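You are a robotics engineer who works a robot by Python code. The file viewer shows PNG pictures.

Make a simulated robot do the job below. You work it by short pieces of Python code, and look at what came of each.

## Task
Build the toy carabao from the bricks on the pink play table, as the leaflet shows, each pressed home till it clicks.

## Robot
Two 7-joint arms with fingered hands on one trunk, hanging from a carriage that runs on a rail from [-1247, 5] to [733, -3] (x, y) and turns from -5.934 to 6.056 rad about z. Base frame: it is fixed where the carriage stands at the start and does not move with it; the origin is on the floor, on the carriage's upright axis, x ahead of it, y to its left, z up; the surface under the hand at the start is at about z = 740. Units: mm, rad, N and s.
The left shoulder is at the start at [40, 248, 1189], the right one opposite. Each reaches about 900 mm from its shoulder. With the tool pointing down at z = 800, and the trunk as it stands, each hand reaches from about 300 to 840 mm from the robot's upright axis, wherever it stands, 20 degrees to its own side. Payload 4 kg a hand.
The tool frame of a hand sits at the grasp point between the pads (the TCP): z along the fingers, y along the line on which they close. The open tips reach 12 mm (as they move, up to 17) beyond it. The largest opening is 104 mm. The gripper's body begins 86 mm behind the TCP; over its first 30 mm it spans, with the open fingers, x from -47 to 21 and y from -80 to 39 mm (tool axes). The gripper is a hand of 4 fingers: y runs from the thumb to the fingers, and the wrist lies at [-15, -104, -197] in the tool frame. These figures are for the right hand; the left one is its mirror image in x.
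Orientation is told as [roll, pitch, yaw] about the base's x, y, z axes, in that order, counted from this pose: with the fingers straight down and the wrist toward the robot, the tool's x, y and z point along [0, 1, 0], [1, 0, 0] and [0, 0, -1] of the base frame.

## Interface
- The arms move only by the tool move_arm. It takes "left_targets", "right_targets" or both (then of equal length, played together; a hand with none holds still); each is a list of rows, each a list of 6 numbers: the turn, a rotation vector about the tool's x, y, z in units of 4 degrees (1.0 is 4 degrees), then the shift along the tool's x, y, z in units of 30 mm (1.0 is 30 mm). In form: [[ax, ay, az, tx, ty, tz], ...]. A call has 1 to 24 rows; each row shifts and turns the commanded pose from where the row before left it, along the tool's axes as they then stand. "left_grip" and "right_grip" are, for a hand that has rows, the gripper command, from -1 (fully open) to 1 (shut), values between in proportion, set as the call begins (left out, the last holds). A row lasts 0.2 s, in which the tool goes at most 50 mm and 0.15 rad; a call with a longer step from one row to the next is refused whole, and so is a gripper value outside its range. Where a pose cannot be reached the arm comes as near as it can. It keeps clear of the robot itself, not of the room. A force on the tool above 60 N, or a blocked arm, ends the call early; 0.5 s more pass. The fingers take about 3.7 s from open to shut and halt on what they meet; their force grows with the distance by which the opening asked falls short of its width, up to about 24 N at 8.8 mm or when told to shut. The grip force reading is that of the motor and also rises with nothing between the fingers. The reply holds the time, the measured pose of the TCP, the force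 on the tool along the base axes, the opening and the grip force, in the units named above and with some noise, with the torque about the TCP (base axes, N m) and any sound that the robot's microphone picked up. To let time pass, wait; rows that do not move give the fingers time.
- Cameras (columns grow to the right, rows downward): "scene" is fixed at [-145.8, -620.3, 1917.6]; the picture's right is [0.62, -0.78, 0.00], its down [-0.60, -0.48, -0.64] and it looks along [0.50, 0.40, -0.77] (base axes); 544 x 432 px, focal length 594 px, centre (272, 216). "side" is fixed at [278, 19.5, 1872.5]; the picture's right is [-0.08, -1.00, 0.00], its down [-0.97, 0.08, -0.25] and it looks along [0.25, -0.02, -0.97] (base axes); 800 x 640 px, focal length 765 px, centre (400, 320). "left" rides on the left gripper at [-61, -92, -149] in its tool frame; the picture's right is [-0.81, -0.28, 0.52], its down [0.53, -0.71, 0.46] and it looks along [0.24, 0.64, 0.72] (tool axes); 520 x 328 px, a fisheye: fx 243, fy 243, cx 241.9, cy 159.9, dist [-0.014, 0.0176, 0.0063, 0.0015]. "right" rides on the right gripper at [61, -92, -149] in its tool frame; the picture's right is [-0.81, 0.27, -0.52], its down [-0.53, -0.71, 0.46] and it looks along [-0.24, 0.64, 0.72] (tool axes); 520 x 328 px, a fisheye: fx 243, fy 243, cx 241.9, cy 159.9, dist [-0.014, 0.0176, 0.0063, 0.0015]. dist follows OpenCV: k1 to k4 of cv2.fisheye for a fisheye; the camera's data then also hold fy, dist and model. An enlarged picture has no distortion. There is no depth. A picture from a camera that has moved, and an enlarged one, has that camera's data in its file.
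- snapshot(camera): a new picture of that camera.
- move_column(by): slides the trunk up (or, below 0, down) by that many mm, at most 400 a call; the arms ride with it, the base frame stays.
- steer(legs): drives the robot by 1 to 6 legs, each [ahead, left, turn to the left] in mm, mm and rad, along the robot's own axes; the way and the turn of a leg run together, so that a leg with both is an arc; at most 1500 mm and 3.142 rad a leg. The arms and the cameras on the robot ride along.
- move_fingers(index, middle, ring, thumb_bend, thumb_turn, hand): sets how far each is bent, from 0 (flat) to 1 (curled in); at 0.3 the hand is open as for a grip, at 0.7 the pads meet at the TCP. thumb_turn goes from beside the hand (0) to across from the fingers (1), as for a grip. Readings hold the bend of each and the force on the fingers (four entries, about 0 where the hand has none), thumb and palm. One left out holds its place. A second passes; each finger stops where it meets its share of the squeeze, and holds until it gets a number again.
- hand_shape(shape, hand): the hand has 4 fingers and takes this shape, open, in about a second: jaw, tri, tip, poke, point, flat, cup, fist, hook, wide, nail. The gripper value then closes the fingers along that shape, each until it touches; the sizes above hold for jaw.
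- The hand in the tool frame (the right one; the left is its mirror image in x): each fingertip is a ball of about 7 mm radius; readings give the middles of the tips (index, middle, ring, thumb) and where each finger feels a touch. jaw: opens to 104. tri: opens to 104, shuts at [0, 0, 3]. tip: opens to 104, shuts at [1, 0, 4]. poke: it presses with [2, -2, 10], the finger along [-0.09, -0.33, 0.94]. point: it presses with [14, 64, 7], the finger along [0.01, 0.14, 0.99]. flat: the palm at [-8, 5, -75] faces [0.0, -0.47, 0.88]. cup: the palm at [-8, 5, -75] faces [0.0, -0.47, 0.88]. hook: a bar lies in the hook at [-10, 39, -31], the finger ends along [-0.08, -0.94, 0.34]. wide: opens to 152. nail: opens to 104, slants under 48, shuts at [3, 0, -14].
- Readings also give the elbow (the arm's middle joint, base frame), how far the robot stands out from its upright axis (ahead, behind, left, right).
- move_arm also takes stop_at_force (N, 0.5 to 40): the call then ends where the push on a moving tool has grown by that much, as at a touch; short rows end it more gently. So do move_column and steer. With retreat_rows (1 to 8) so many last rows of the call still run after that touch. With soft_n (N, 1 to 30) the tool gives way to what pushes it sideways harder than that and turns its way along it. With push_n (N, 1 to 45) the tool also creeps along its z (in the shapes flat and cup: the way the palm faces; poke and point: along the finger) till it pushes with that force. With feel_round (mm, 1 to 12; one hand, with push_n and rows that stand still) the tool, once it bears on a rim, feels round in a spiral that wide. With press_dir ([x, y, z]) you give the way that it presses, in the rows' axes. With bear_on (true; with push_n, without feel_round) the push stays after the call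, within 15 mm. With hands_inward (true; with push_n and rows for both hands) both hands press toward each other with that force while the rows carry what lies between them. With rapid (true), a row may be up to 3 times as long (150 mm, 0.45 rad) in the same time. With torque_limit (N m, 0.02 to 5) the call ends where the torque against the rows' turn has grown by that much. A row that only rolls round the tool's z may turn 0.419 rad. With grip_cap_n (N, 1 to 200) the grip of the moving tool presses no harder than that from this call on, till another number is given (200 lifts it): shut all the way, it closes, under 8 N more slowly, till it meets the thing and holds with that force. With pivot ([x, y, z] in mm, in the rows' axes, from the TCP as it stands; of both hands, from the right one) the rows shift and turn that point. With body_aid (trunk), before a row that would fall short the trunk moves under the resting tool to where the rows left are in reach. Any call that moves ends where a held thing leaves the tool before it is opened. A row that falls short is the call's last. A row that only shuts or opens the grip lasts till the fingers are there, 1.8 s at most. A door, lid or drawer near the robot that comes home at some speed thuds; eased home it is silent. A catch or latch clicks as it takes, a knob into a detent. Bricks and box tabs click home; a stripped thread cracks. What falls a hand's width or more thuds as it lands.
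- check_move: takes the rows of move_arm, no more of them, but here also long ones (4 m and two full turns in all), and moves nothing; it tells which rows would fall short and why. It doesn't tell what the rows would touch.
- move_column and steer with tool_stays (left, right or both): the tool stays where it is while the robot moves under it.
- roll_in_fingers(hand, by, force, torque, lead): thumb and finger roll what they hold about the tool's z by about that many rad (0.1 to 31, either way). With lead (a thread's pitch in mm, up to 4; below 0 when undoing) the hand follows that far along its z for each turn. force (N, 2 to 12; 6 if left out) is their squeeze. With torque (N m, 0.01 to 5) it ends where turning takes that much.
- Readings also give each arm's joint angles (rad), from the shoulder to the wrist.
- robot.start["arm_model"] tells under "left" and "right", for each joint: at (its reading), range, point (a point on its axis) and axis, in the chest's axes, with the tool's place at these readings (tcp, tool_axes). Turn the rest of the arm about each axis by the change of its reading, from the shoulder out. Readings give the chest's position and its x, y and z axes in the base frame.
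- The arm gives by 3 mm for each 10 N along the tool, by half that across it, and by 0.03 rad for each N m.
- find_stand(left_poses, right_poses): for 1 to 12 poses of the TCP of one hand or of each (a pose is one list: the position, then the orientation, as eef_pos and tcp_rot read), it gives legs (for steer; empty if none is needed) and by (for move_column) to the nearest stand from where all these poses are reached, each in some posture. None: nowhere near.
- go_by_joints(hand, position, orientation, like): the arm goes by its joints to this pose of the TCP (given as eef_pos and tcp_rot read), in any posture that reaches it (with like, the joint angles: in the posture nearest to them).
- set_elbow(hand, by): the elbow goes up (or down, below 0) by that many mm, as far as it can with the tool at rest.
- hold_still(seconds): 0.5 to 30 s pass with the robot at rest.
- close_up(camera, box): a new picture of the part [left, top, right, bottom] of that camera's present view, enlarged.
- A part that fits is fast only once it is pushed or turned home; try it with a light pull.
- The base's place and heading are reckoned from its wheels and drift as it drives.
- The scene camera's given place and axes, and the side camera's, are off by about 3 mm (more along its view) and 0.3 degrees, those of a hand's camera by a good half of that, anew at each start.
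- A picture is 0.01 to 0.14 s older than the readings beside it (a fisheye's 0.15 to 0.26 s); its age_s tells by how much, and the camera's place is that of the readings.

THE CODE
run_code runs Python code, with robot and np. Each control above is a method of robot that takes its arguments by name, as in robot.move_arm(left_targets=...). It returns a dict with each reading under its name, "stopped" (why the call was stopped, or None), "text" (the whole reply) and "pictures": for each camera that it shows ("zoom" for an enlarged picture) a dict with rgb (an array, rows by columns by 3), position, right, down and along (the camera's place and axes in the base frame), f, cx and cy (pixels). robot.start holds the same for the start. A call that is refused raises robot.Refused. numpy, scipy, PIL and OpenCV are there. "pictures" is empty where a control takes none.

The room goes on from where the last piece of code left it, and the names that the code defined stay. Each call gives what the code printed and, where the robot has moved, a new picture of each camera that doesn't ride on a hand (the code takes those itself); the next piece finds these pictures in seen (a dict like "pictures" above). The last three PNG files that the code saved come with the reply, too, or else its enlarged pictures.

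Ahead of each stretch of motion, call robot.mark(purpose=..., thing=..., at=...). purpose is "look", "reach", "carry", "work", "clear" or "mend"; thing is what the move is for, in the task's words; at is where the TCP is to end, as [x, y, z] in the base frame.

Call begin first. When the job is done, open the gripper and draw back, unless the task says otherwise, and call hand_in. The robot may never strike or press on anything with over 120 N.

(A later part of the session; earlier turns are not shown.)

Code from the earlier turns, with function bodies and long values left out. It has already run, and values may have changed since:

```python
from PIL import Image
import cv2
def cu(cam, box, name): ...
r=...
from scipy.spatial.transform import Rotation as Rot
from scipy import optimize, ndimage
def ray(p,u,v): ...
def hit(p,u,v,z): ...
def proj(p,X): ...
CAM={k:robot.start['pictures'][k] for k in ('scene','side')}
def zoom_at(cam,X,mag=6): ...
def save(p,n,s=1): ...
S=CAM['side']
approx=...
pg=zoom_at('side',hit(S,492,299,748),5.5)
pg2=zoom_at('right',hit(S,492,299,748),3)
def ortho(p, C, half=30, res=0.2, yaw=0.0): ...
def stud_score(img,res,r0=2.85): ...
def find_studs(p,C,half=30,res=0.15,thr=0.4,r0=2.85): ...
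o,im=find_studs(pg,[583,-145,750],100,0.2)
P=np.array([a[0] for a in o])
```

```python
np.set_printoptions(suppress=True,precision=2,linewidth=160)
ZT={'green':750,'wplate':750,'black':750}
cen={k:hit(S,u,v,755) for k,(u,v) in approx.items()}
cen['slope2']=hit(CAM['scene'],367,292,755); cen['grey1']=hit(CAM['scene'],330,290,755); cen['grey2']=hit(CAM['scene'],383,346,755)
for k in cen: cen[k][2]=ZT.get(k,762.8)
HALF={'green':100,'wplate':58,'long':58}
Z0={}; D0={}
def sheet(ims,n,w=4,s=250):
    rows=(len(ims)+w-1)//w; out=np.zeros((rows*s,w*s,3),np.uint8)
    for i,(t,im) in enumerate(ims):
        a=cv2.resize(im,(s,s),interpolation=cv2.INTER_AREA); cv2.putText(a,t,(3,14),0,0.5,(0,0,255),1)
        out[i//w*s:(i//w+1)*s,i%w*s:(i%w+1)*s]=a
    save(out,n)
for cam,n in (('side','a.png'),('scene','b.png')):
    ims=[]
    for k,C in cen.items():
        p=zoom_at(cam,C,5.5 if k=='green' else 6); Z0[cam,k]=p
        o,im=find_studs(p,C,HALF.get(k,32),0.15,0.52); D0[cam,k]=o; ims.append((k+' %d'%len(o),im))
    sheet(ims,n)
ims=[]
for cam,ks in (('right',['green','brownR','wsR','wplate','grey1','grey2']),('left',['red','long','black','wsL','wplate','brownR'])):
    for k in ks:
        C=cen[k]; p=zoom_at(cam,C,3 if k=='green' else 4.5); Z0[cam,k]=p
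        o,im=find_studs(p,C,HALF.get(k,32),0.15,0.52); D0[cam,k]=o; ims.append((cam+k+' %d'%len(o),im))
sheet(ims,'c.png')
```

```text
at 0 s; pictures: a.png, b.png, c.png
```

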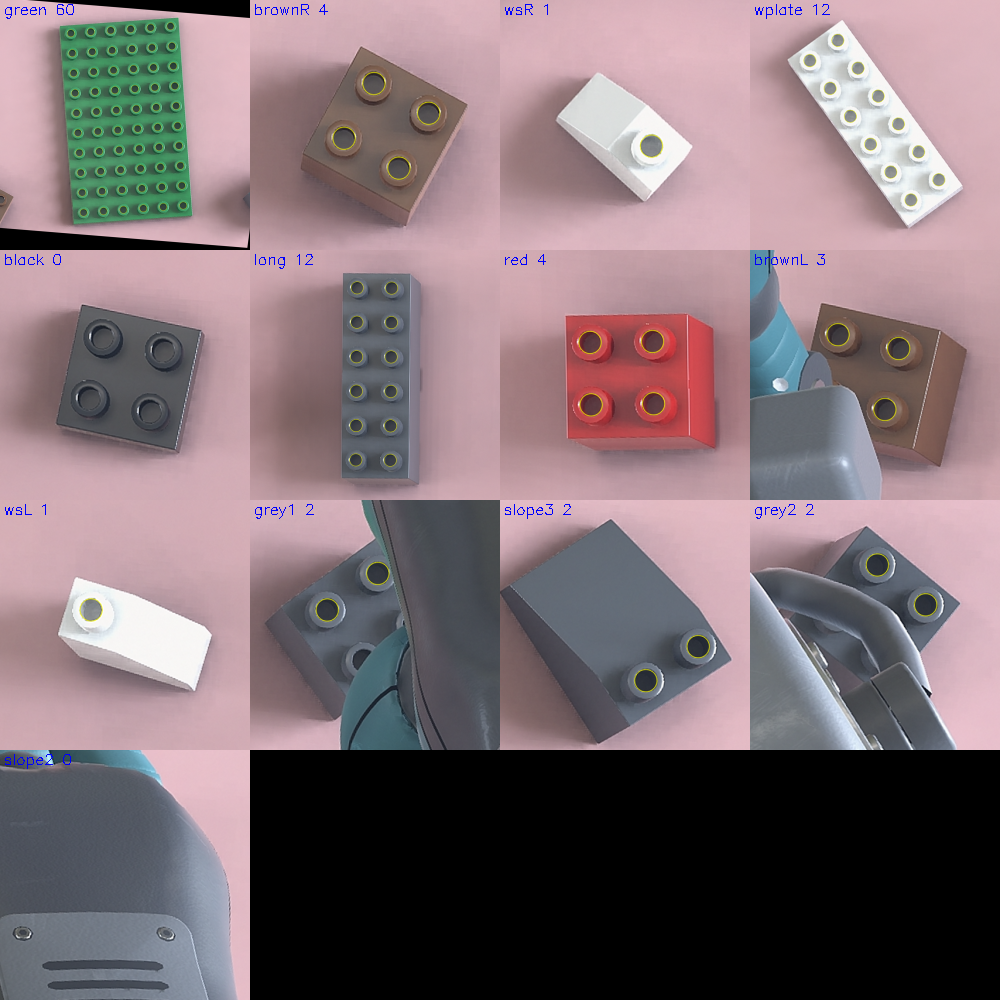

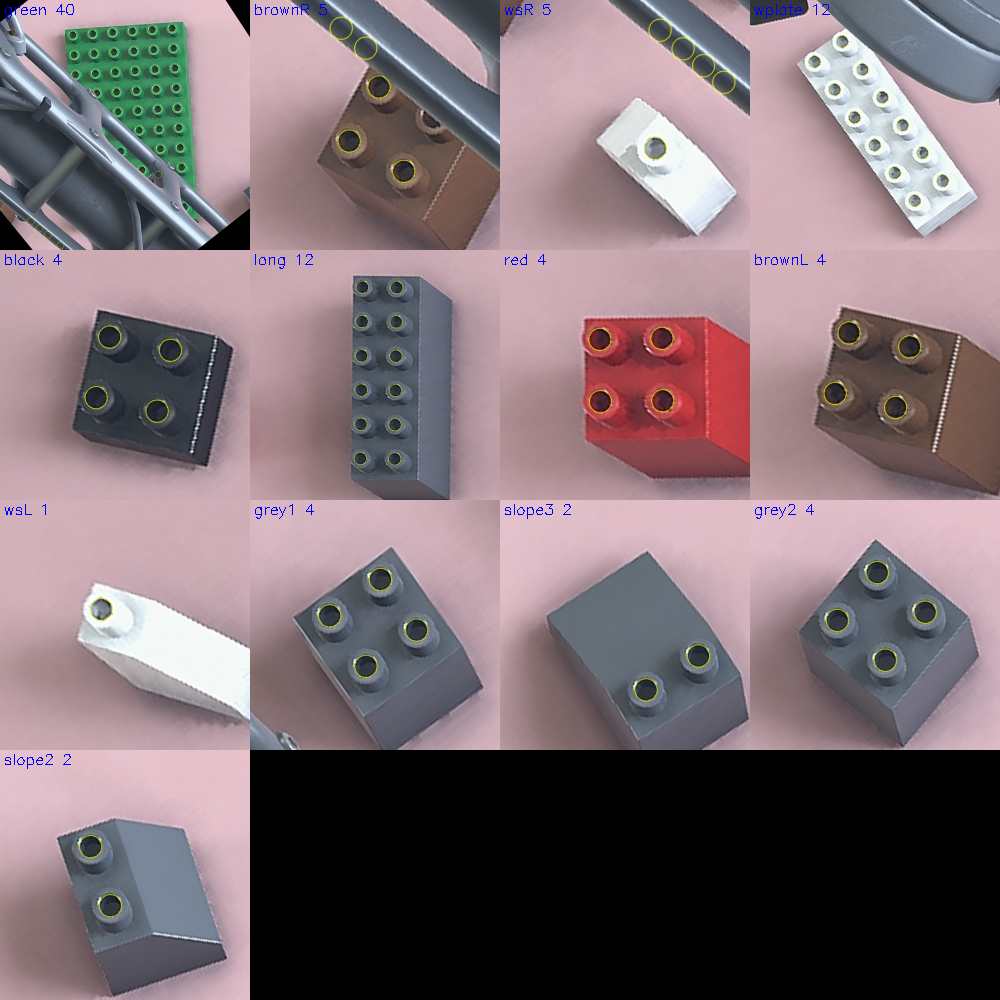

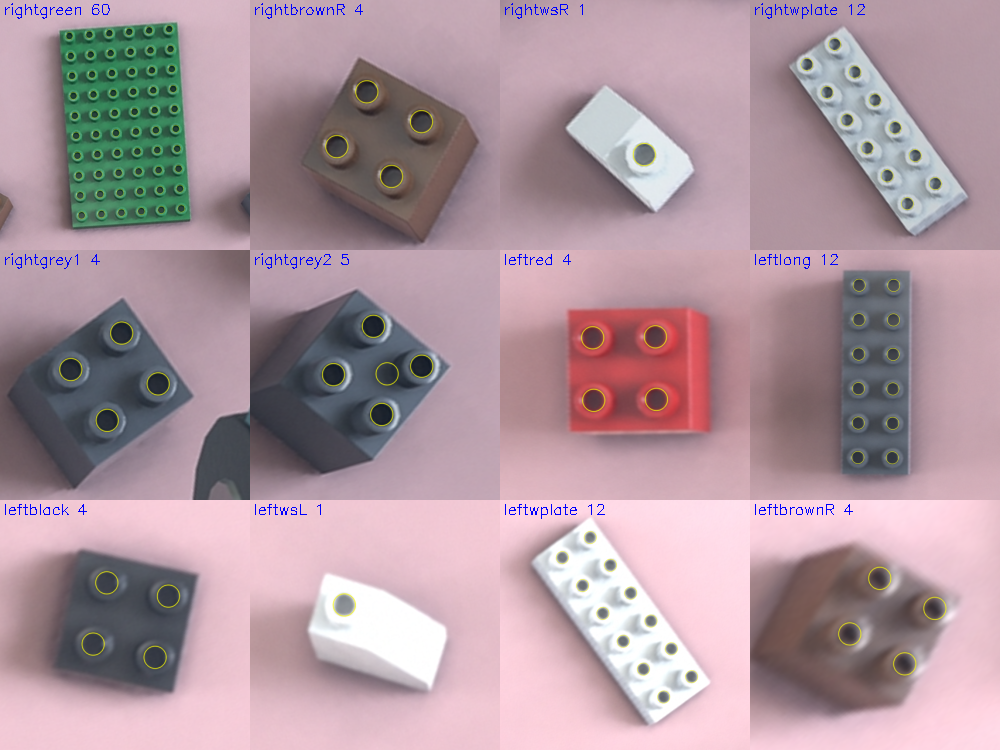

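```python
def grid(na,nb): return np.array([[(i-(na-1)/2)*16,(j-(nb-1)/2)*16] for i in range(na) for j in range(nb)])
STUD={'green':grid(10,6),'long':grid(6,2),'wplate':grid(6,2),'slope2':np.array([[-8,-8],[-8,8.]]),'slope3':np.array([[-16,-8],[-16,8.]]),'wsR':np.array([[-8.,0]]),'wsL':np.array([[-8.,0]])}
for k in ('brownR','brownL','red','black','grey1','grey2'): STUD[k]=grid(2,2)
d2r=np.pi/180
def R2(a): return np.array([[np.cos(a),-np.sin(a)],[np.sin(a),np.cos(a)]])
y0={'green':4.05,'brownR':-28.5,'wsR':47,'wplate':36,'black':-12,'long':-0.5,'red':0.8,'brownL':-13,'wsL':-106,'grey1':35.5,'slope3':33,'grey2':-39.5,'slope2':-71}
POSE={}
for k in cen:
    cam='side' if k in('green','brownR','wsR','wplate','long','red','wsL','slope3') else 'scene'
    P=np.array([a[0][:2] for a in D0[cam,k]])
    c=P.mean(0)-R2(y0[k]*d2r)@STUD[k].mean(0); POSE[k]=np.r_[c,y0[k]*d2r]
obs=[]
for (cam,k),o in D0.items():
    W=POSE[k][:2]+STUD[k]@R2(POSE[k][2]).T
    for P,s,_ in o:
        d=np.linalg.norm(W-P[:2],axis=1); i=d.argmin()
        if d[i]<7.5 and s>0.6: obs.append((cam,k,i,Z0[cam,k],proj(Z0[cam,k],P)))
names=list(POSE); cams=['side','scene','right','left']
def corr(p,c):
    q=dict(p); B=np.array([p['right'],p['down'],p['along']]).T
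    U,_,Vt=np.linalg.svd(B); B=U@Vt
    q['position']=p['position']+B@c[:3]; B=B@Rot.from_rotvec(c[3:6]*d2r).as_matrix()
    q['right'],q['down'],q['along']=B.T; return q
def resid(x,full=False):
    cc=x[:24].reshape(4,6); zp,zb=x[24:26]; ps=x[26:].reshape(-1,3); r=[]
    cache={}
    for cam,k,i,p,uv in obs:
        if id(p) not in cache: cache[id(p)]=corr(p,cc[cams.index(cam)])
        q=cache[id(p)]; a=ps[names.index(k)]
        X=np.r_[a[:2]+R2(a[2])@STUD[k][i],zp if k in ZT else zb]
        r.append((proj(q,X)-uv)*((X-q['position'])@q['along'])/q['f']/0.08)
    r=np.concatenate(r)
    if full: return r
    pr=np.concatenate([cc[i]/np.array([s,s,s*1.5,s/10,s/10,s/10]) for i,s in enumerate((3,3,1.8,1.8))])
    return np.r_[r,pr,[(ps[names.index(k)][2]-y0[k]*d2r)*100 for k in('wsR','wsL')]]
x0=np.r_[np.zeros(24),750,762.8,np.concatenate([POSE[k] for k in names])]
sol=optimize.least_squares(resid,x0,loss='soft_l1',x_scale='jac')
x=sol.x; print(x[:24].reshape(4,6),x[24:26]); print('rms mm',np.std(resid(x,True))*0.08,np.median(np.abs(resid(x,True)))*0.08)
CC={c:x[6*i:6*i+6].copy() for i,c in enumerate(cams)}
for i,k in enumerate(names): POSE[k]=x[26+3*i:29+3*i].copy(); print(k,POSE[k][:2],round(POSE[k][2]/d2r,2))
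```

```text
[[-0.62  0.27  0.31  0.04  0.03  0.09]
 [-0.38 -2.06 -3.63 -0.02  0.01 -0.08]
 [ 1.58 -0.02  2.59  0.12  0.01  0.02]
 [ 0.02  1.91  0.26  0.18 -0.03  0.04]] [749.88 762.7 ]
rms mm 0.040467512462869525 0.022411387253927464
green [ 587.63 -146.83] 3.94
brownR [517.5  -34.05] -28.59
wsR [460.55 -84.8 ] 47.0
wplate [592.92  99.3 ] 35.86
black [473.98 206.01] -12.38
long [497.2 321.2] -0.55
red [480.72 428.64] 0.82
brownL [568.48 448.57] -12.91
wsL [614.56 332.2 ] -106.0
grey1 [ 522.75 -263.52] 35.61
slope3 [ 582.39 -470.05] 32.92
grey2 [ 478.24 -437.01] -39.63
slope2 [ 572.99 -335.48] -71.46
at 0 s; pictures: none, as the robot has not moved
```

```python
ZTAB=739.5; HS=4.0
DIM={'green':(160,96,6.4),'long':(96,32,19.2),'wplate':(96,32,6.4),'black':(32,32,6.4),'slope2':(32,32,19.2),'slope3':(48,32,19.2),'wsR':(32,16,19.2),'wsL':(32,16,19.2)}
for k in ('brownR','brownL','red','grey1','grey2'): DIM[k]=(32,32,19.2)
def edges(k,lip=4.0):
    a,b,h=DIM[k]; a=a/2-0.1; b=b/2-0.1
    prof=[(-a,0),(a,0),(a,lip),(-a+15.9,h),(-a,h)] if k.startswith(('slope','ws')) else [(-a,0),(a,0),(a,h),(-a,h)]
    E=[]
    for i,(u,w) in enumerate(prof):
        u2,w2=prof[(i+1)%len(prof)]
        E+= [((u,-b,w),(u2,-b,w2)),((u,b,w),(u2,b,w2)),((u,-b,w),(u,b,w))]
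    return np.array(E,float)
def Rz(a): return Rot.from_euler('z',a).as_matrix()
def wire(q,k,pos,R,img=None,s=1,col=(255,255,0),off=(0,0)):
    im=cv2.resize(q['rgb'],None,fx=s,fy=s,interpolation=cv2.INTER_CUBIC) if img is None else img
    f=lambda X: np.round((proj(q,pos+np.asarray(X)@R.T)*s-0.5)*16).astype(np.int32)
    for e in edges(k): cv2.polylines(im,[f(e)],False,col,1,cv2.LINE_AA,4)
    t=np.linspace(0,2*np.pi,24)
    for st in STUD[k]: cv2.polylines(im,[f(np.c_[st[0]+2.85*np.cos(t),st[1]+2.85*np.sin(t),np.full(24,DIM[k][2]+HS)])],True,col,1,cv2.LINE_AA,4)
    return im
def crop(im,uv,h):
    u,v=int(uv[0]),int(uv[1]); im=cv2.copyMakeBorder(im,h,h,h,h,cv2.BORDER_CONSTANT); return im[v:v+2*h,u:u+2*h]
ims=[]
for cam,k in (('side','wsR'),('right','wsR'),('scene','wsR'),('side','wsL'),('left','wsL'),('scene','wsL'),('right','brownR'),('scene','slope2'),('scene','slope3')):
    q=corr(Z0[cam,k],CC[cam]); pos=np.r_[POSE[k][:2],ZTAB]; sc=q['f']/((pos-q['position'])@q['along']); s=6/sc if cam in('side','scene') else 5/sc
    im=wire(q,k,pos,Rz(POSE[k][2]),s=s,col=(0,200,0)); ims.append((cam+k,crop(im,proj(q,pos+[0,0,10])*s,190)))
sheet(ims,'a.png',3,380)
Sq=corr(S,CC['side']); Cq=corr(CAM['scene'],CC['scene'])
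def tri(obs):
    A=np.zeros((3,3)); b=np.zeros(3)
    for p,(u,v) in obs:
        d=ray(p,u,v); M=np.eye(3)-np.outer(d,d); A+=M; b+=M@p['position']
    return np.linalg.solve(A,b)
print('leaflet TL',tri([(Sq,(194,42)),(Cq,(260,45))]),'TR',tri([(Sq,(518,21)),(Cq,(398,111))]),'BL',hit(Sq,238,226,740),'BR',hit(Sq,504,207,740))
print('edge',hit(Sq,100,437,740),hit(Sq,540,402,740),hit(Sq,790,383,740))
r=robot.check_move(right_targets=[[0,0,5,1,0,0],[0,0,0,0,0,5]]); print(r)
```

```text
leaflet TL [ 885.4   234.93 1009.48] TR [ 883.87 -183.43 1007.04] BL [738.96 238.16 740.  ] BR [ 736.46 -183.36  740.  ]
edge [425.01 450.15 740.  ] [ 423.2  -200.75  740.  ] [ 420.84 -576.97  740.  ]
{'stopped': None, 'text': 'every row is in reach\nright fingertips at the last pose, as now bent (base frame): [[517.0, -181.0, 873.0], [512.0, -197.0, 872.0], [507.0, -213.0, 876.0], [405.0, -147.0, 874.0]]', 'every row is in reach': '', 'right fingertips at the last pose, as now bent (base frame)': [[517.0, -181.0, 873.0], [512.0, -197.0, 872.0], [507.0, -213.0, 876.0], [405.0, -147.0, 874.0]], 'pictures': {}}
at 0 s; pictures: scene, side, a.png
```

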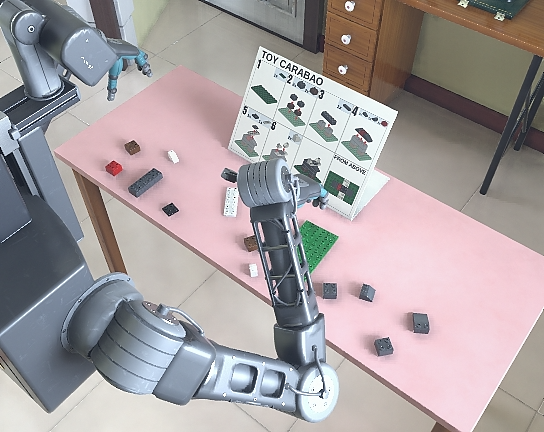

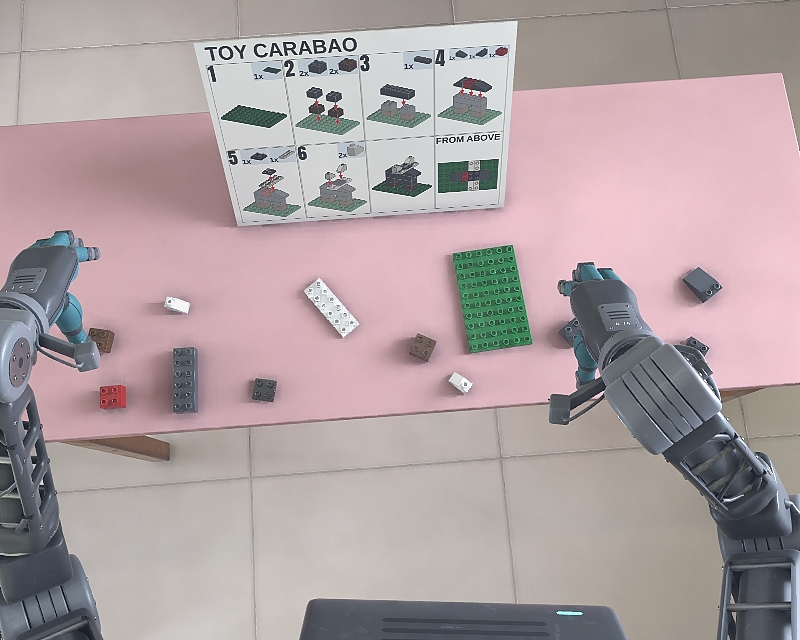

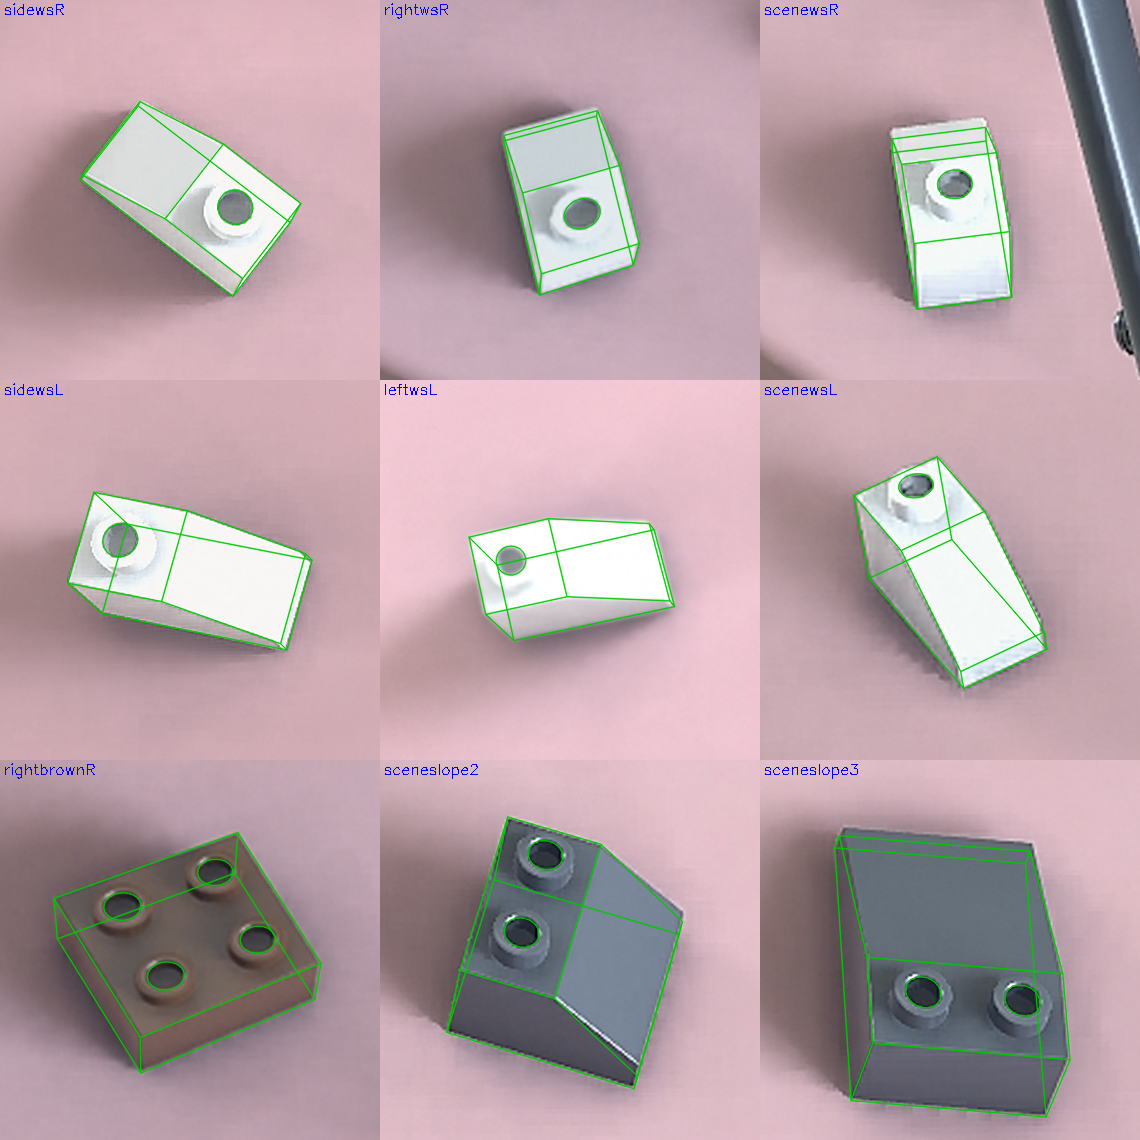

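```python
edges.__defaults__=(6.0,)
R0=np.array([[0,1,0],[1,0,0],[0,0,-1.]]).T
def Rtool(rpy): return Rot.from_euler('xyz',rpy).as_matrix()@R0
def Ryaw(deg): return Rtool([0,0,deg*d2r])
def rpy_of(R): return Rot.from_matrix(R@R0.T).as_euler('xyz')
LAST=robot.start
def meas(h,r=None):
    r=r or LAST; return np.array(r[h+'_eef_pos'],float),Rtool(r[h+'_tcp_rot'])
def rows_from(p,R,poses):
    rows=[]
    for q,Q in poses:
        rows.append(list(np.r_[Rot.from_matrix(R.T@Q).as_rotvec()/(4*d2r),R.T@(np.asarray(q)-p)/30])); p,R=np.asarray(q,float),Q
    return [[float(v) for v in r] for r in rows]
def G(a,b,z=0): return np.r_[POSE['green'][:2]+R2(POSE['green'][2])@[a,b],ZTAB+z]
gy=POSE['green'][2]/d2r
def chk(h,seq):
    p,R=meas(h); r=robot.check_move(**{h+'_targets':rows_from(p,R,[(q,Ryaw(y)) for q,y in seq])}); return r['text'].split('\n'+h+' fingertips')[0]
def at(k,z): return np.r_[POSE[k][:2],ZTAB+z]
plan=[('right','brownR',-28.6,G(32,0,28),gy),('right','brownR',61.4,G(32,0,28),gy),('right','brownR',61.4,G(32,0,28),gy+90),('left','brownL',-12.9,G(-32,0,28),gy),('left','brownL',-12.9,G(32,0,28),gy),
('right','grey1',35.6,G(32,0,47),gy),('right','grey2',-39.6,G(-32,0,47),gy),('right','grey2',50.4,G(-32,0,47),gy+90),('left','long',-90.5,G(0,0,66),gy-90),('left','red',0.8,G(0,0,85),gy),
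('right','slope2',18.5,G(32,0,85),gy+90),('right','slope3',-57,G(-32,0,85),gy+90),('right','slope3',123,G(32,0,85),gy+90),('left','wplate',-54,G(-16,0,100),gy),('right','wplate',36,G(-16,0,100),gy+90),('left','black',-12.4,G(-16,0,106),gy),
('left','wsL',-16,G(-8,36,110),gy),('right','wsR',-43,G(-8,-36,110),gy),('left','wsR',-43,G(-8,-36,110),gy),('left','brownL',-12.9,G(-32,0,28),gy-90)]
for h,k,y,T,yt in plan:
    print(h,k,y,round(yt),'::',chk(h,[(at(k,70),y),(at(k,18),y),(at(k,100),y),(T+[0,0,50],yt),(T,yt)]))
```

```text
right brownR -28.6 4 :: every row is in reach
right brownR 61.4 4 :: every row is in reach
right brownR 61.4 94 :: every row is in reach
left brownL -12.9 4 :: every row is in reach
left brownL -12.9 4 :: every row is in reach
right grey1 35.6 4 :: every row is in reach
right grey2 -39.6 4 :: every row is in reach
right grey2 50.4 94 :: every row is in reach
left long -90.5 -86 :: every row is in reach
left red 0.8 4 :: every row is in reach
right slope2 18.5 94 :: every row is in reach
right slope3 -57 94 :: every row is in reach
right slope3 123 94 :: right hand would fall short: row 1, 2, 3 (row 1: the arm is stretched; short by 27.0 mm and 0.14 rad; another posture of the arm reaches the last pose; with body_aid the robot looks for a place from which the rows are in reach)
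left wplate -54 4 :: every row is in reach
right wplate 36 94 :: every row is in reach
left black -12.4 4 :: left hand would fall short: row 4 (row 4: the arm would meet the robot's body; short by 4.0 mm and 0.0 rad; another posture of the arm reaches the last pose; with body_aid the robot looks for a place from which the rows are in reach)
left wsL -16 4 :: every row is in reach
right wsR -43 4 :: every row is in reach
left wsR -43 4 :: left hand would fall short: row 4, 5 (row 4: the arm would meet the other arm; short by 29.0 mm and 0.14 rad; the last pose is in reach with the trunk moved by -150.0 mm; with body_aid the robot looks for a place from which the rows are in reach)
left brownL -12.9 -86 :: every row is in reach
at 0 s; pictures: scene, side
```

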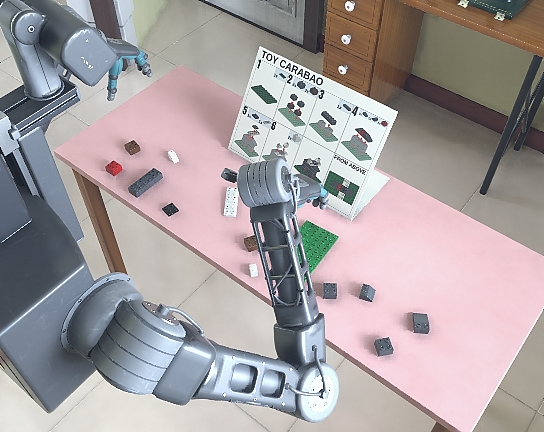

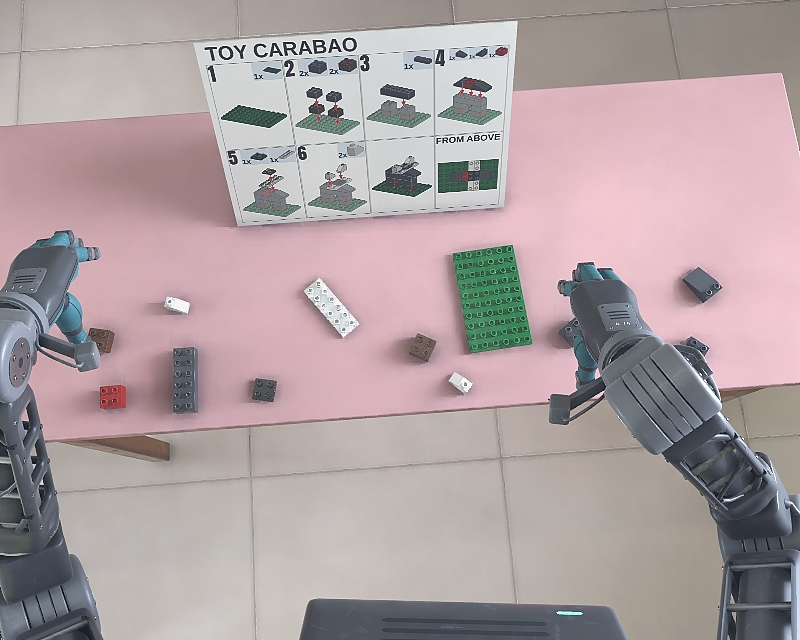

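```python
from scipy.spatial.transform import Slerp
from scipy.special import comb
LOG=[]
CMD={h:meas(h) for h in('left','right')}
CMD={h:(CMD[h][0],Ryaw(0)) for h in CMD}
def gv(op): return float(np.clip(1-op/52,-1,1))
def show(r,hs=('left','right')):
    print('t',r.get('clock'),'stopped:',r['stopped'])
    for h in hs:
        print(h,'pos',r[h+'_eef_pos'],'rot',np.array(r[h+'_tcp_rot'])/d2r,'F',r[h+'_ft_force'],'T',r[h+'_wrist_torque'],'gap',r[h+'_finger_gap'],'ff',r[h+'_finger_force'],r[h+'_finger forces'],'\n   tips',r[h+'_fingertips'],'q',r[h+'_joint angles'])
    for k in r:
        if k not in robot.start: print('  *',k,':',r[k])
def took(r,hs=('left','right')):
    global LAST
    LAST=r; LOG.append(r); show(r,hs); return r
def bez(P,t):
    P=np.array(P,float); n=len(P)-1
    return sum(comb(n,i)*((1-t)**(n-i)*t**i)[:,None]*P[i] for i in range(n+1))
def prof(n):
    t=np.linspace(0,1,401); v=np.minimum(1,np.minimum(t/0.25,(1-t)/0.35)); v=v*v*(3-2*v)*0.9+0.1*v+0.02
    s=np.r_[0,np.cumsum((v[1:]+v[:-1])/2)]; return np.interp(np.arange(1,n+1)/n,t,s/s[-1])
def path(h,ctrl,Rend,n=None,rot=(0.0,1.0),vmax=44,wmax=0.135,start=None):
    p,R=start or CMD[h]; t=np.linspace(0,1,400); X=bez([p]+list(ctrl),t); L=np.r_[0,np.cumsum(np.linalg.norm(np.diff(X,axis=0),axis=1))]+t*1e-6
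    w=Rot.from_matrix(R.T@Rend).as_rotvec()
    for m in ([n] if n else range(3,80)):
        s=prof(m); P=np.stack([np.interp(s*L[-1],L,X[:,i]) for i in range(3)],1)
        f=np.clip((s-rot[0])/(rot[1]-rot[0]),0,1)
        if n or (np.linalg.norm(np.diff(np.vstack([p,P]),axis=0),axis=1).max()<=vmax and np.diff(np.r_[0,f]).max()*np.linalg.norm(w)<=wmax): break
    return [(P[i],R@Rot.from_rotvec(w*f[i]).as_matrix()) for i in range(len(s))]
def check(**paths):
    n=max(len(v) for v in paths.values()); idx=np.unique(np.round(np.linspace(0,n-1,min(n,24))).astype(int))
    r=robot.check_move(**{h+'_targets':rows_from(*CMD[h],[v[min(i,len(v)-1)] for i in idx]) for h,v in paths.items()})
    t=r['text'].split(' fingertips')[0]; print('check:',n,'rows;',t.rsplit('\n',1)[0]); return 'every row is in reach' in t
def run(left=None,right=None,**kw):
    paths={h:v for h,v in(('left',left),('right',right)) if v}
    n=max(len(v) for v in paths.values())
    paths={h:list(v)+[v[-1]]*(n-len(v)) for h,v in paths.items()}
    for i in range(0,n,24):
        r=robot.move_arm(**{h+'_targets':rows_from(*CMD[h],v[i:i+24]) for h,v in paths.items()},**kw)
        took(r,list(paths))
        for h,v in paths.items():
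            CMD[h]=v[i:i+24][-1]; m=meas(h)
            print('   ',h,'meas-cmd',m[0]-CMD[h][0],Rot.from_matrix(m[1]@CMD[h][1].T).as_rotvec()/d2r)
        if r['stopped']: break
    return r
robot.mark(purpose='reach',thing='brown 2x2 brick',at=at('brownR',20).tolist())
took(robot.hand_shape(shape='tri',hand='right'),['right'])
T=at('brownR',62)
pa=path('right',[T+[-10,-30,150],T+[0,0,70],T],Ryaw(POSE['brownR'][2]/d2r),rot=(0.15,0.95))
if check(right=pa): run(right=pa,right_grip=gv(56))
print(LAST['pictures'].keys())
p=robot.snapshot(camera='right')['pictures']['right']; save(p,'a.png',2)
z1=zoom_at('right',at('brownR',35),2.2); save(z1,'b.png',1.6)
```

```text
t 0.9 stopped: None
right pos [460.3, -196.0, 1025.4] rot [ 0.06 -0.06  0.11] F [0.3, 0.1, -0.5] T [-0.01, 0.01, 0.0] gap 102.1 ff 0.0 [0.1, 0.0, 0.1, 0.0, 0.0, 0.0] 
   tips [[9.4, 57.5, 2.5], [-8.9, 59.1, 3.4], [-25.1, -6.5, -50.6], [0.5, -59.5, 1.9]] q [0.553, 0.522, -0.337, 2.344, 0.506, -2.007, 0.656]
check: 10 rows; every row is in reach
t 3.2 stopped: None
right pos [519.1, -35.6, 802.8] rot [ -0.29   0.17 -28.59] F [-0.2, -0.5, 0.3] T [0.02, -0.02, 0.0] gap 55.6 ff 0.1 [0.0, 0.0, 0.0, 0.1, 0.0, 0.0] 
   tips [[8.1, 35.1, 4.5], [-9.2, 34.9, 3.3], [-24.8, -6.4, -54.9], [-0.4, -36.8, 3.9]] q [0.557, 0.185, -0.949, 1.702, -0.082, -1.777, 1.351]
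  * right joints allow a turn about the tool's z of : [0.524, -4.363]
    right meas-cmd [ 1.6  -1.55  1.3 ] [-0.17  0.29 -0.  ]
dict_keys([])
at 3 s; pictures: scene, side, a.png, b.png
```

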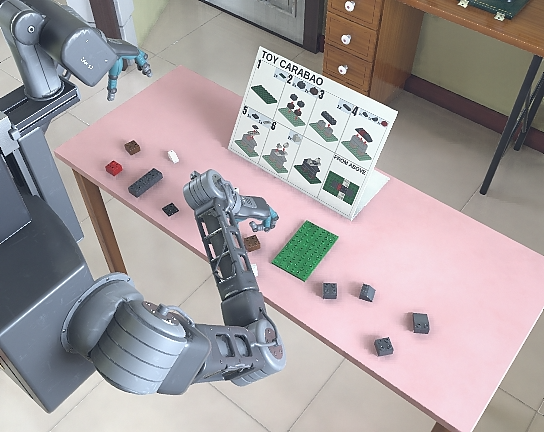

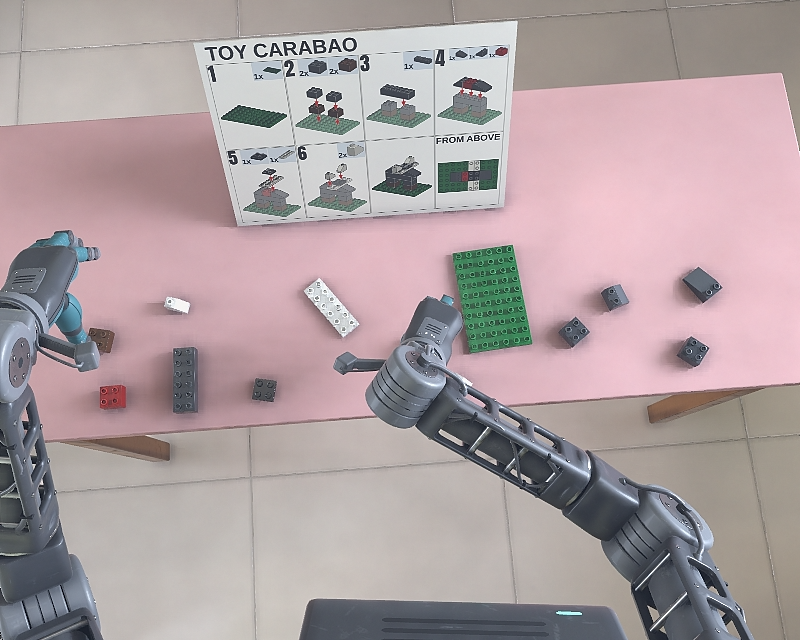

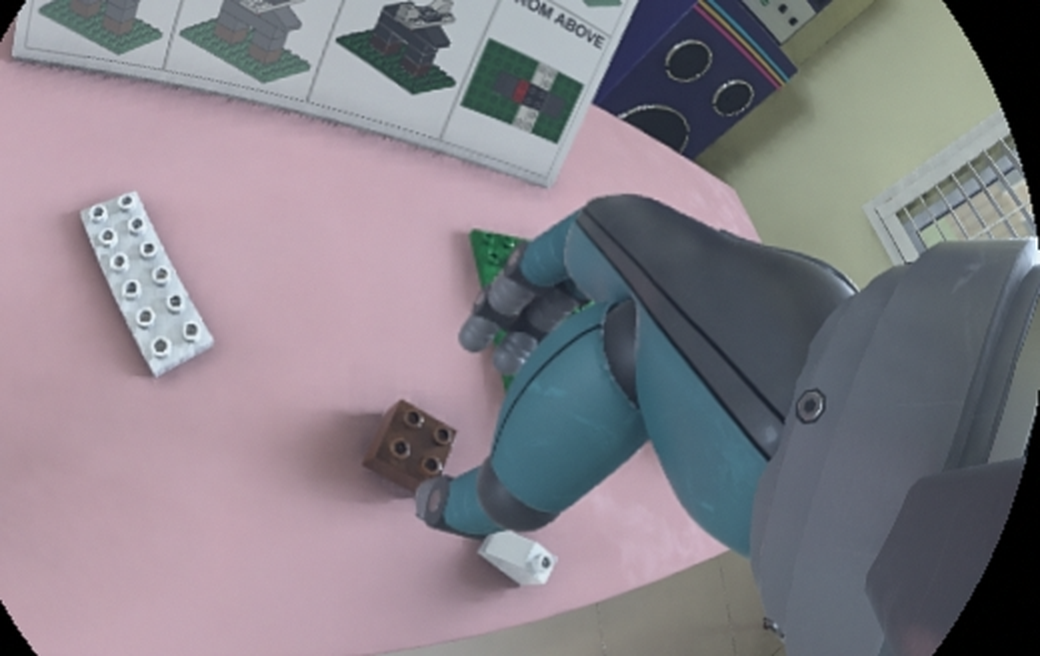

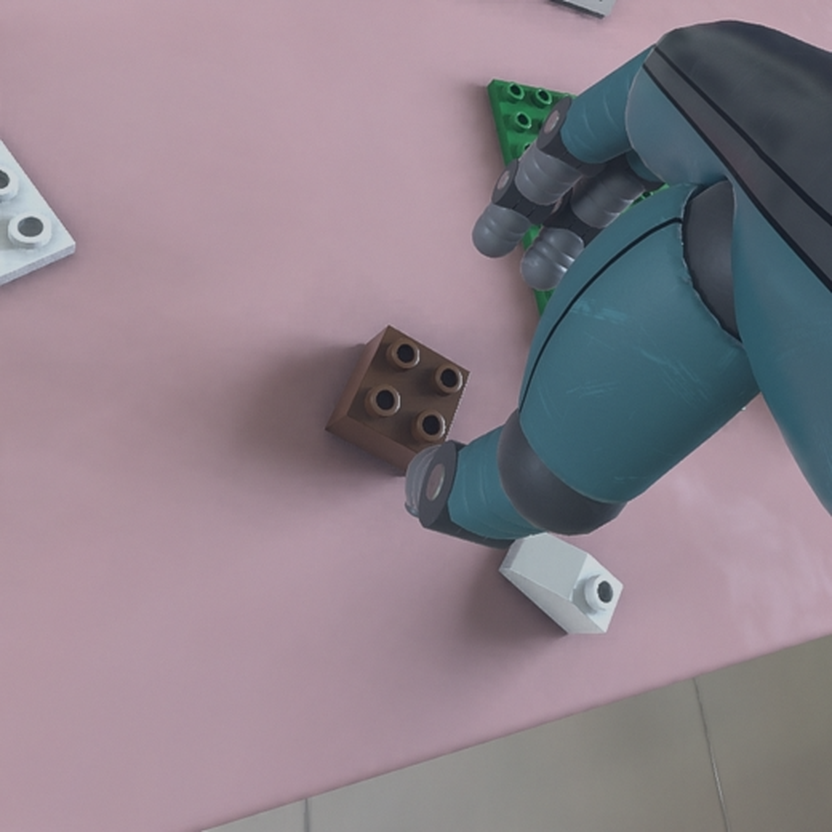

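```python
ZB={k:ZTAB for k in POSE}   # height of each piece's underside
def studs_w(k): return np.c_[POSE[k][:2]+STUD[k]@R2(POSE[k][2]).T,np.full(len(STUD[k]),ZB[k]+DIM[k][2]+HS)]
def see(cam,k,mag=None,tol=4,thr=0.6,p=None):
    W=studs_w(k); C=W.mean(0)
    if p is None: p=zoom_at(cam,C,mag or (5.5 if cam in CAM else 3))
    q=corr(p,CC[cam]); o,im=find_studs(q,C,HALF.get(k,30),0.15,thr); out=[]
    for P,s,_ in o:
        d=np.linalg.norm(W-P,axis=1); i=d.argmin()
        if d[i]<tol: out.append((k,i,p,proj(q,P),P-W[i]))
    return out,im
def pnp(h,ob):
    def f(c):
        r=[]
        for k,i,p,uv,_ in ob:
            q=corr(p,c); X=studs_w(k)[i]; r.append((proj(q,X)-uv)*((X-q['position'])@q['along'])/q['f']/0.08)
        return np.r_[np.concatenate(r),(c-CC[h])/np.array([2,2,2,.3,.3,.3])]
    s=optimize.least_squares(f,CC[h],loss='soft_l1'); print('pnp',h,len(ob),'c',s.x,'rms',round(np.std(s.fun[:-6])*0.08,3)); return s.x
def refit(k,cams=('side','scene'),upd=True,thr=0.6,tol=4):
    A=[];B=[]
    for cam in cams:
        o,_=see(cam,k,thr=thr,tol=tol); W=studs_w(k)
        if o: print(' ',k,cam,len(o),np.mean([a[4] for a in o],0)[:2])
        for _,i,_,_,d in o:
            for rep in range(3 if cam=='side' else 1): A.append(STUD[k][i]); B.append((W[i]+d)[:2])
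    if not A: print(k,'not seen'); return
    A=np.array(A);B=np.array(B)
    s=optimize.least_squares(lambda x:np.r_[(x[:2]+A@R2(x[2]).T-B).ravel(),(x[2]-POSE[k][2])*0.5],POSE[k],loss='soft_l1',f_scale=0.1)
    print(k,'change',s.x[:2]-POSE[k][:2],round((s.x[2]-POSE[k][2])/d2r,2))
    if upd: POSE[k]=s.x
    return s.x
for k in('green','grey1','grey2','slope2','slope3'): refit(k)
ob=[]
for k in('brownR','wplate','wsR','green'):
    o,im=see('right',k); ob+=o
    if o: print(k,len(o),np.mean([a[4] for a in o],0))
c=pnp('right',ob); print(CC['right'])
p=zoom_at('right',at('brownR',55),3); print(p['position'])
P,R=meas('right'); im=cv2.resize(p['rgb'],None,fx=2,fy=2,interpolation=cv2.INTER_CUBIC)
for cc,col in((np.zeros(6),(255,255,0)),(c,(255,0,0))):
  q=corr(p,cc)
  for t in LAST['right_fingertips']:
    X=P+R@np.array(t); uv=proj(q,X)*2; cv2.circle(im,(int(uv[0]),int(uv[1])),int(2*7*q['f']/((X-q['position'])@q['along'])),col,1,cv2.LINE_AA)
save(im,'a.png')
p=zoom_at('scene',P,6); q=corr(p,CC['scene']); im=cv2.resize(p['rgb'],None,fx=2,fy=2,interpolation=cv2.INTER_CUBIC)
for t in LAST['right_fingertips']:
    X=P+R@np.array(t); uv=proj(q,X)*2; cv2.circle(im,(int(uv[0]),int(uv[1])),int(2*7*q['f']/((X-q['position'])@q['along'])),(255,255,0),1,cv2.LINE_AA)
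save(im,'b.png')
```

```text
green side 60 [0.01 0.01]
  green scene 60 [-0.03 -0.03]
green change [0. 0.] 0.01
  grey1 side 4 [-0.06 -0.15]
  grey1 scene 4 [-0.06 -0.12]
grey1 change [-0.06 -0.14] 0.02
  grey2 side 4 [-0.03 -0.07]
  grey2 scene 4 [-0.02 -0.02]
grey2 change [-0.03 -0.06] 0.07
  slope2 side 2 [ 0.02 -0.02]
  slope2 scene 2 [ 0.04 -0.03]
slope2 change [-0.01 -0.03] -0.26
  slope3 side 2 [ 0.01 -0.01]
  slope3 scene 2 [ 0.02 -0.01]
slope3 change [ 0.02 -0.01] -0.0
brownR 4 [-0.67  0.68  0.  ]
wplate 12 [-1.33 -0.78 -0.  ]
wsR 1 [-0.01  1.53  0.  ]
green 3 [-1.88  0.96  0.  ]
pnp right 20 c [ 2.56 -1.43  1.11  0.05 -0.06 -0.05] rms 0.042
[ 1.58 -0.02  2.59  0.12  0.01  0.02]
[466.7  61.8 951.5]
at 3 s; pictures: a.png, b.png
```

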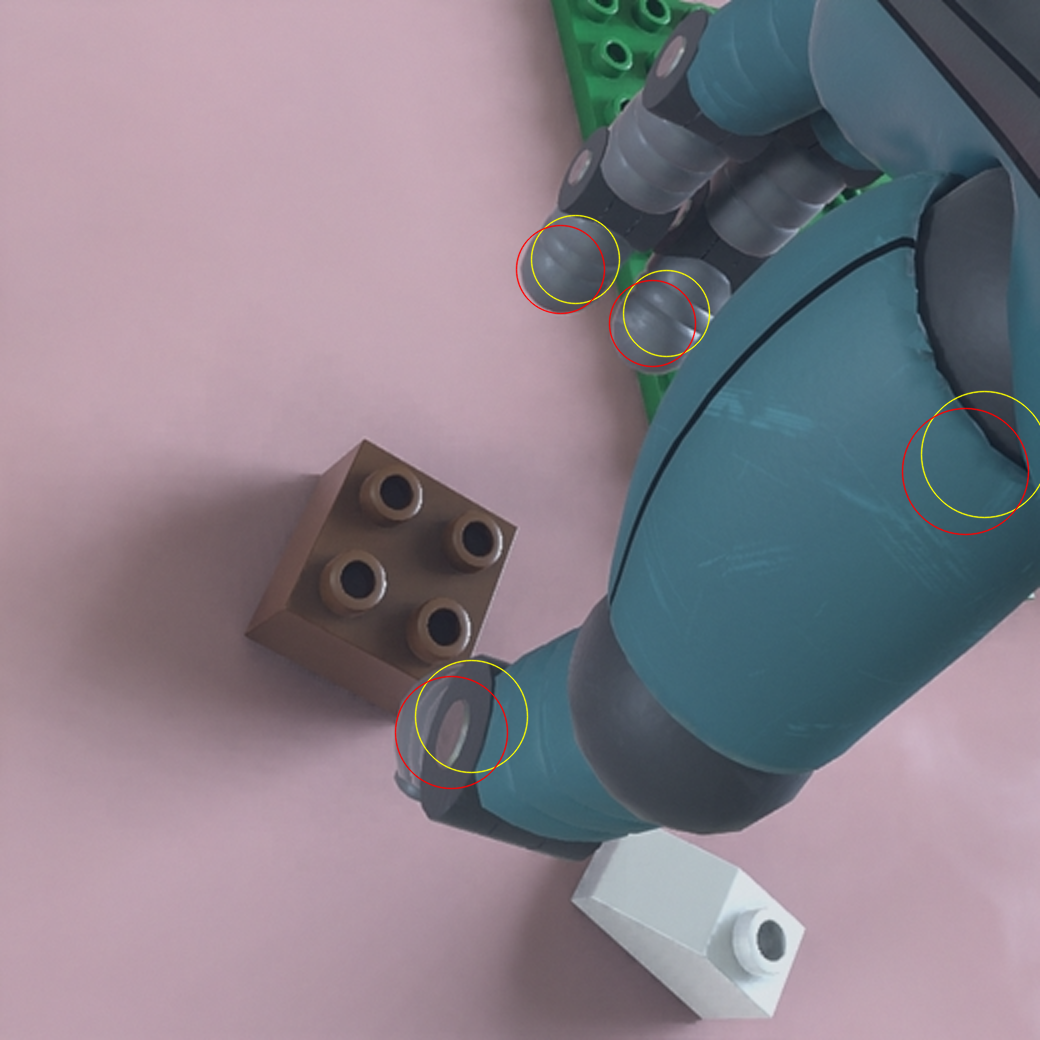

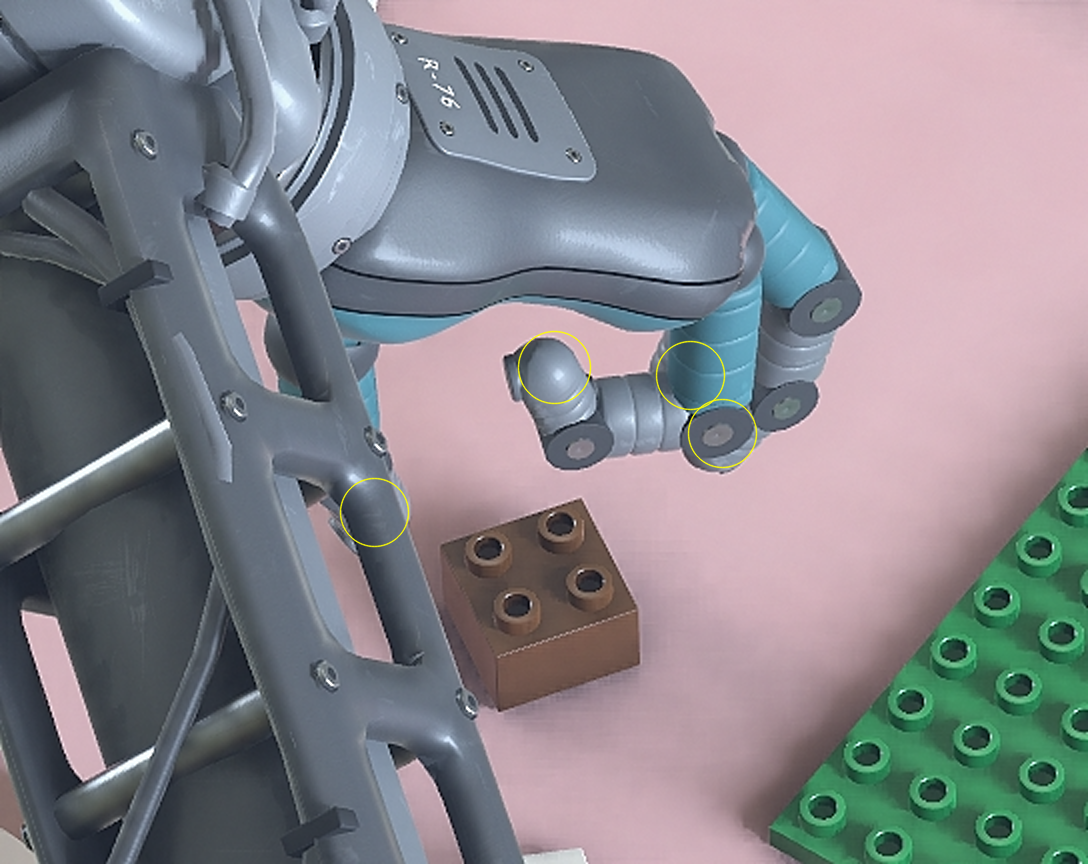

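```python
CC['right']=c.copy()
def aim(h,P,R):
    # command that brings the measured pose to (P,R), given the present offset
    m,M=meas(h); p,Q=CMD[h]
    return np.asarray(P)-(m-p), R@M.T@Q
def line(h,P,R,n,start=None):
    p,Q=start or CMD[h]; w=Rot.from_matrix(Q.T@R).as_rotvec(); s=prof(n) if n>2 else np.arange(1,n+1)/n
    return [(p+(np.asarray(P)-p)*f,Q@Rot.from_rotvec(w*f).as_matrix()) for f in s]
P,R=aim('right',at('brownR',17),Ryaw(POSE['brownR'][2]/d2r))
run(right=line('right',P,R,5))
z1=zoom_at('right',at('brownR',15),3); save(z1,'a.png',1.6)
save(zoom_at('scene',at('brownR',15),6),'b.png',1.6)
```

```text
t 4.7 stopped: None
right pos [516.5, -33.6, 755.6] rot [  0.11   0.   -28.59] F [0.0, 0.5, -0.3] T [0.02, -0.02, -0.03] gap 55.6 ff 0.2 [0.0, 0.0, 0.0, 0.1, 0.1, 0.1] 
   tips [[8.1, 35.1, 4.5], [-9.2, 34.9, 3.3], [-24.8, -6.4, -54.9], [-0.4, -36.8, 3.9]] q [0.518, 0.19, -0.988, 1.623, -0.11, -1.669, 1.408]
  * right joints allow a turn about the tool's z of : [0.873, -4.189]
    right meas-cmd [ 0.6  -1.09  0.4 ] [-0.07  0.23 -0.  ]
at 5 s; pictures: scene, side, a.png, b.png
```

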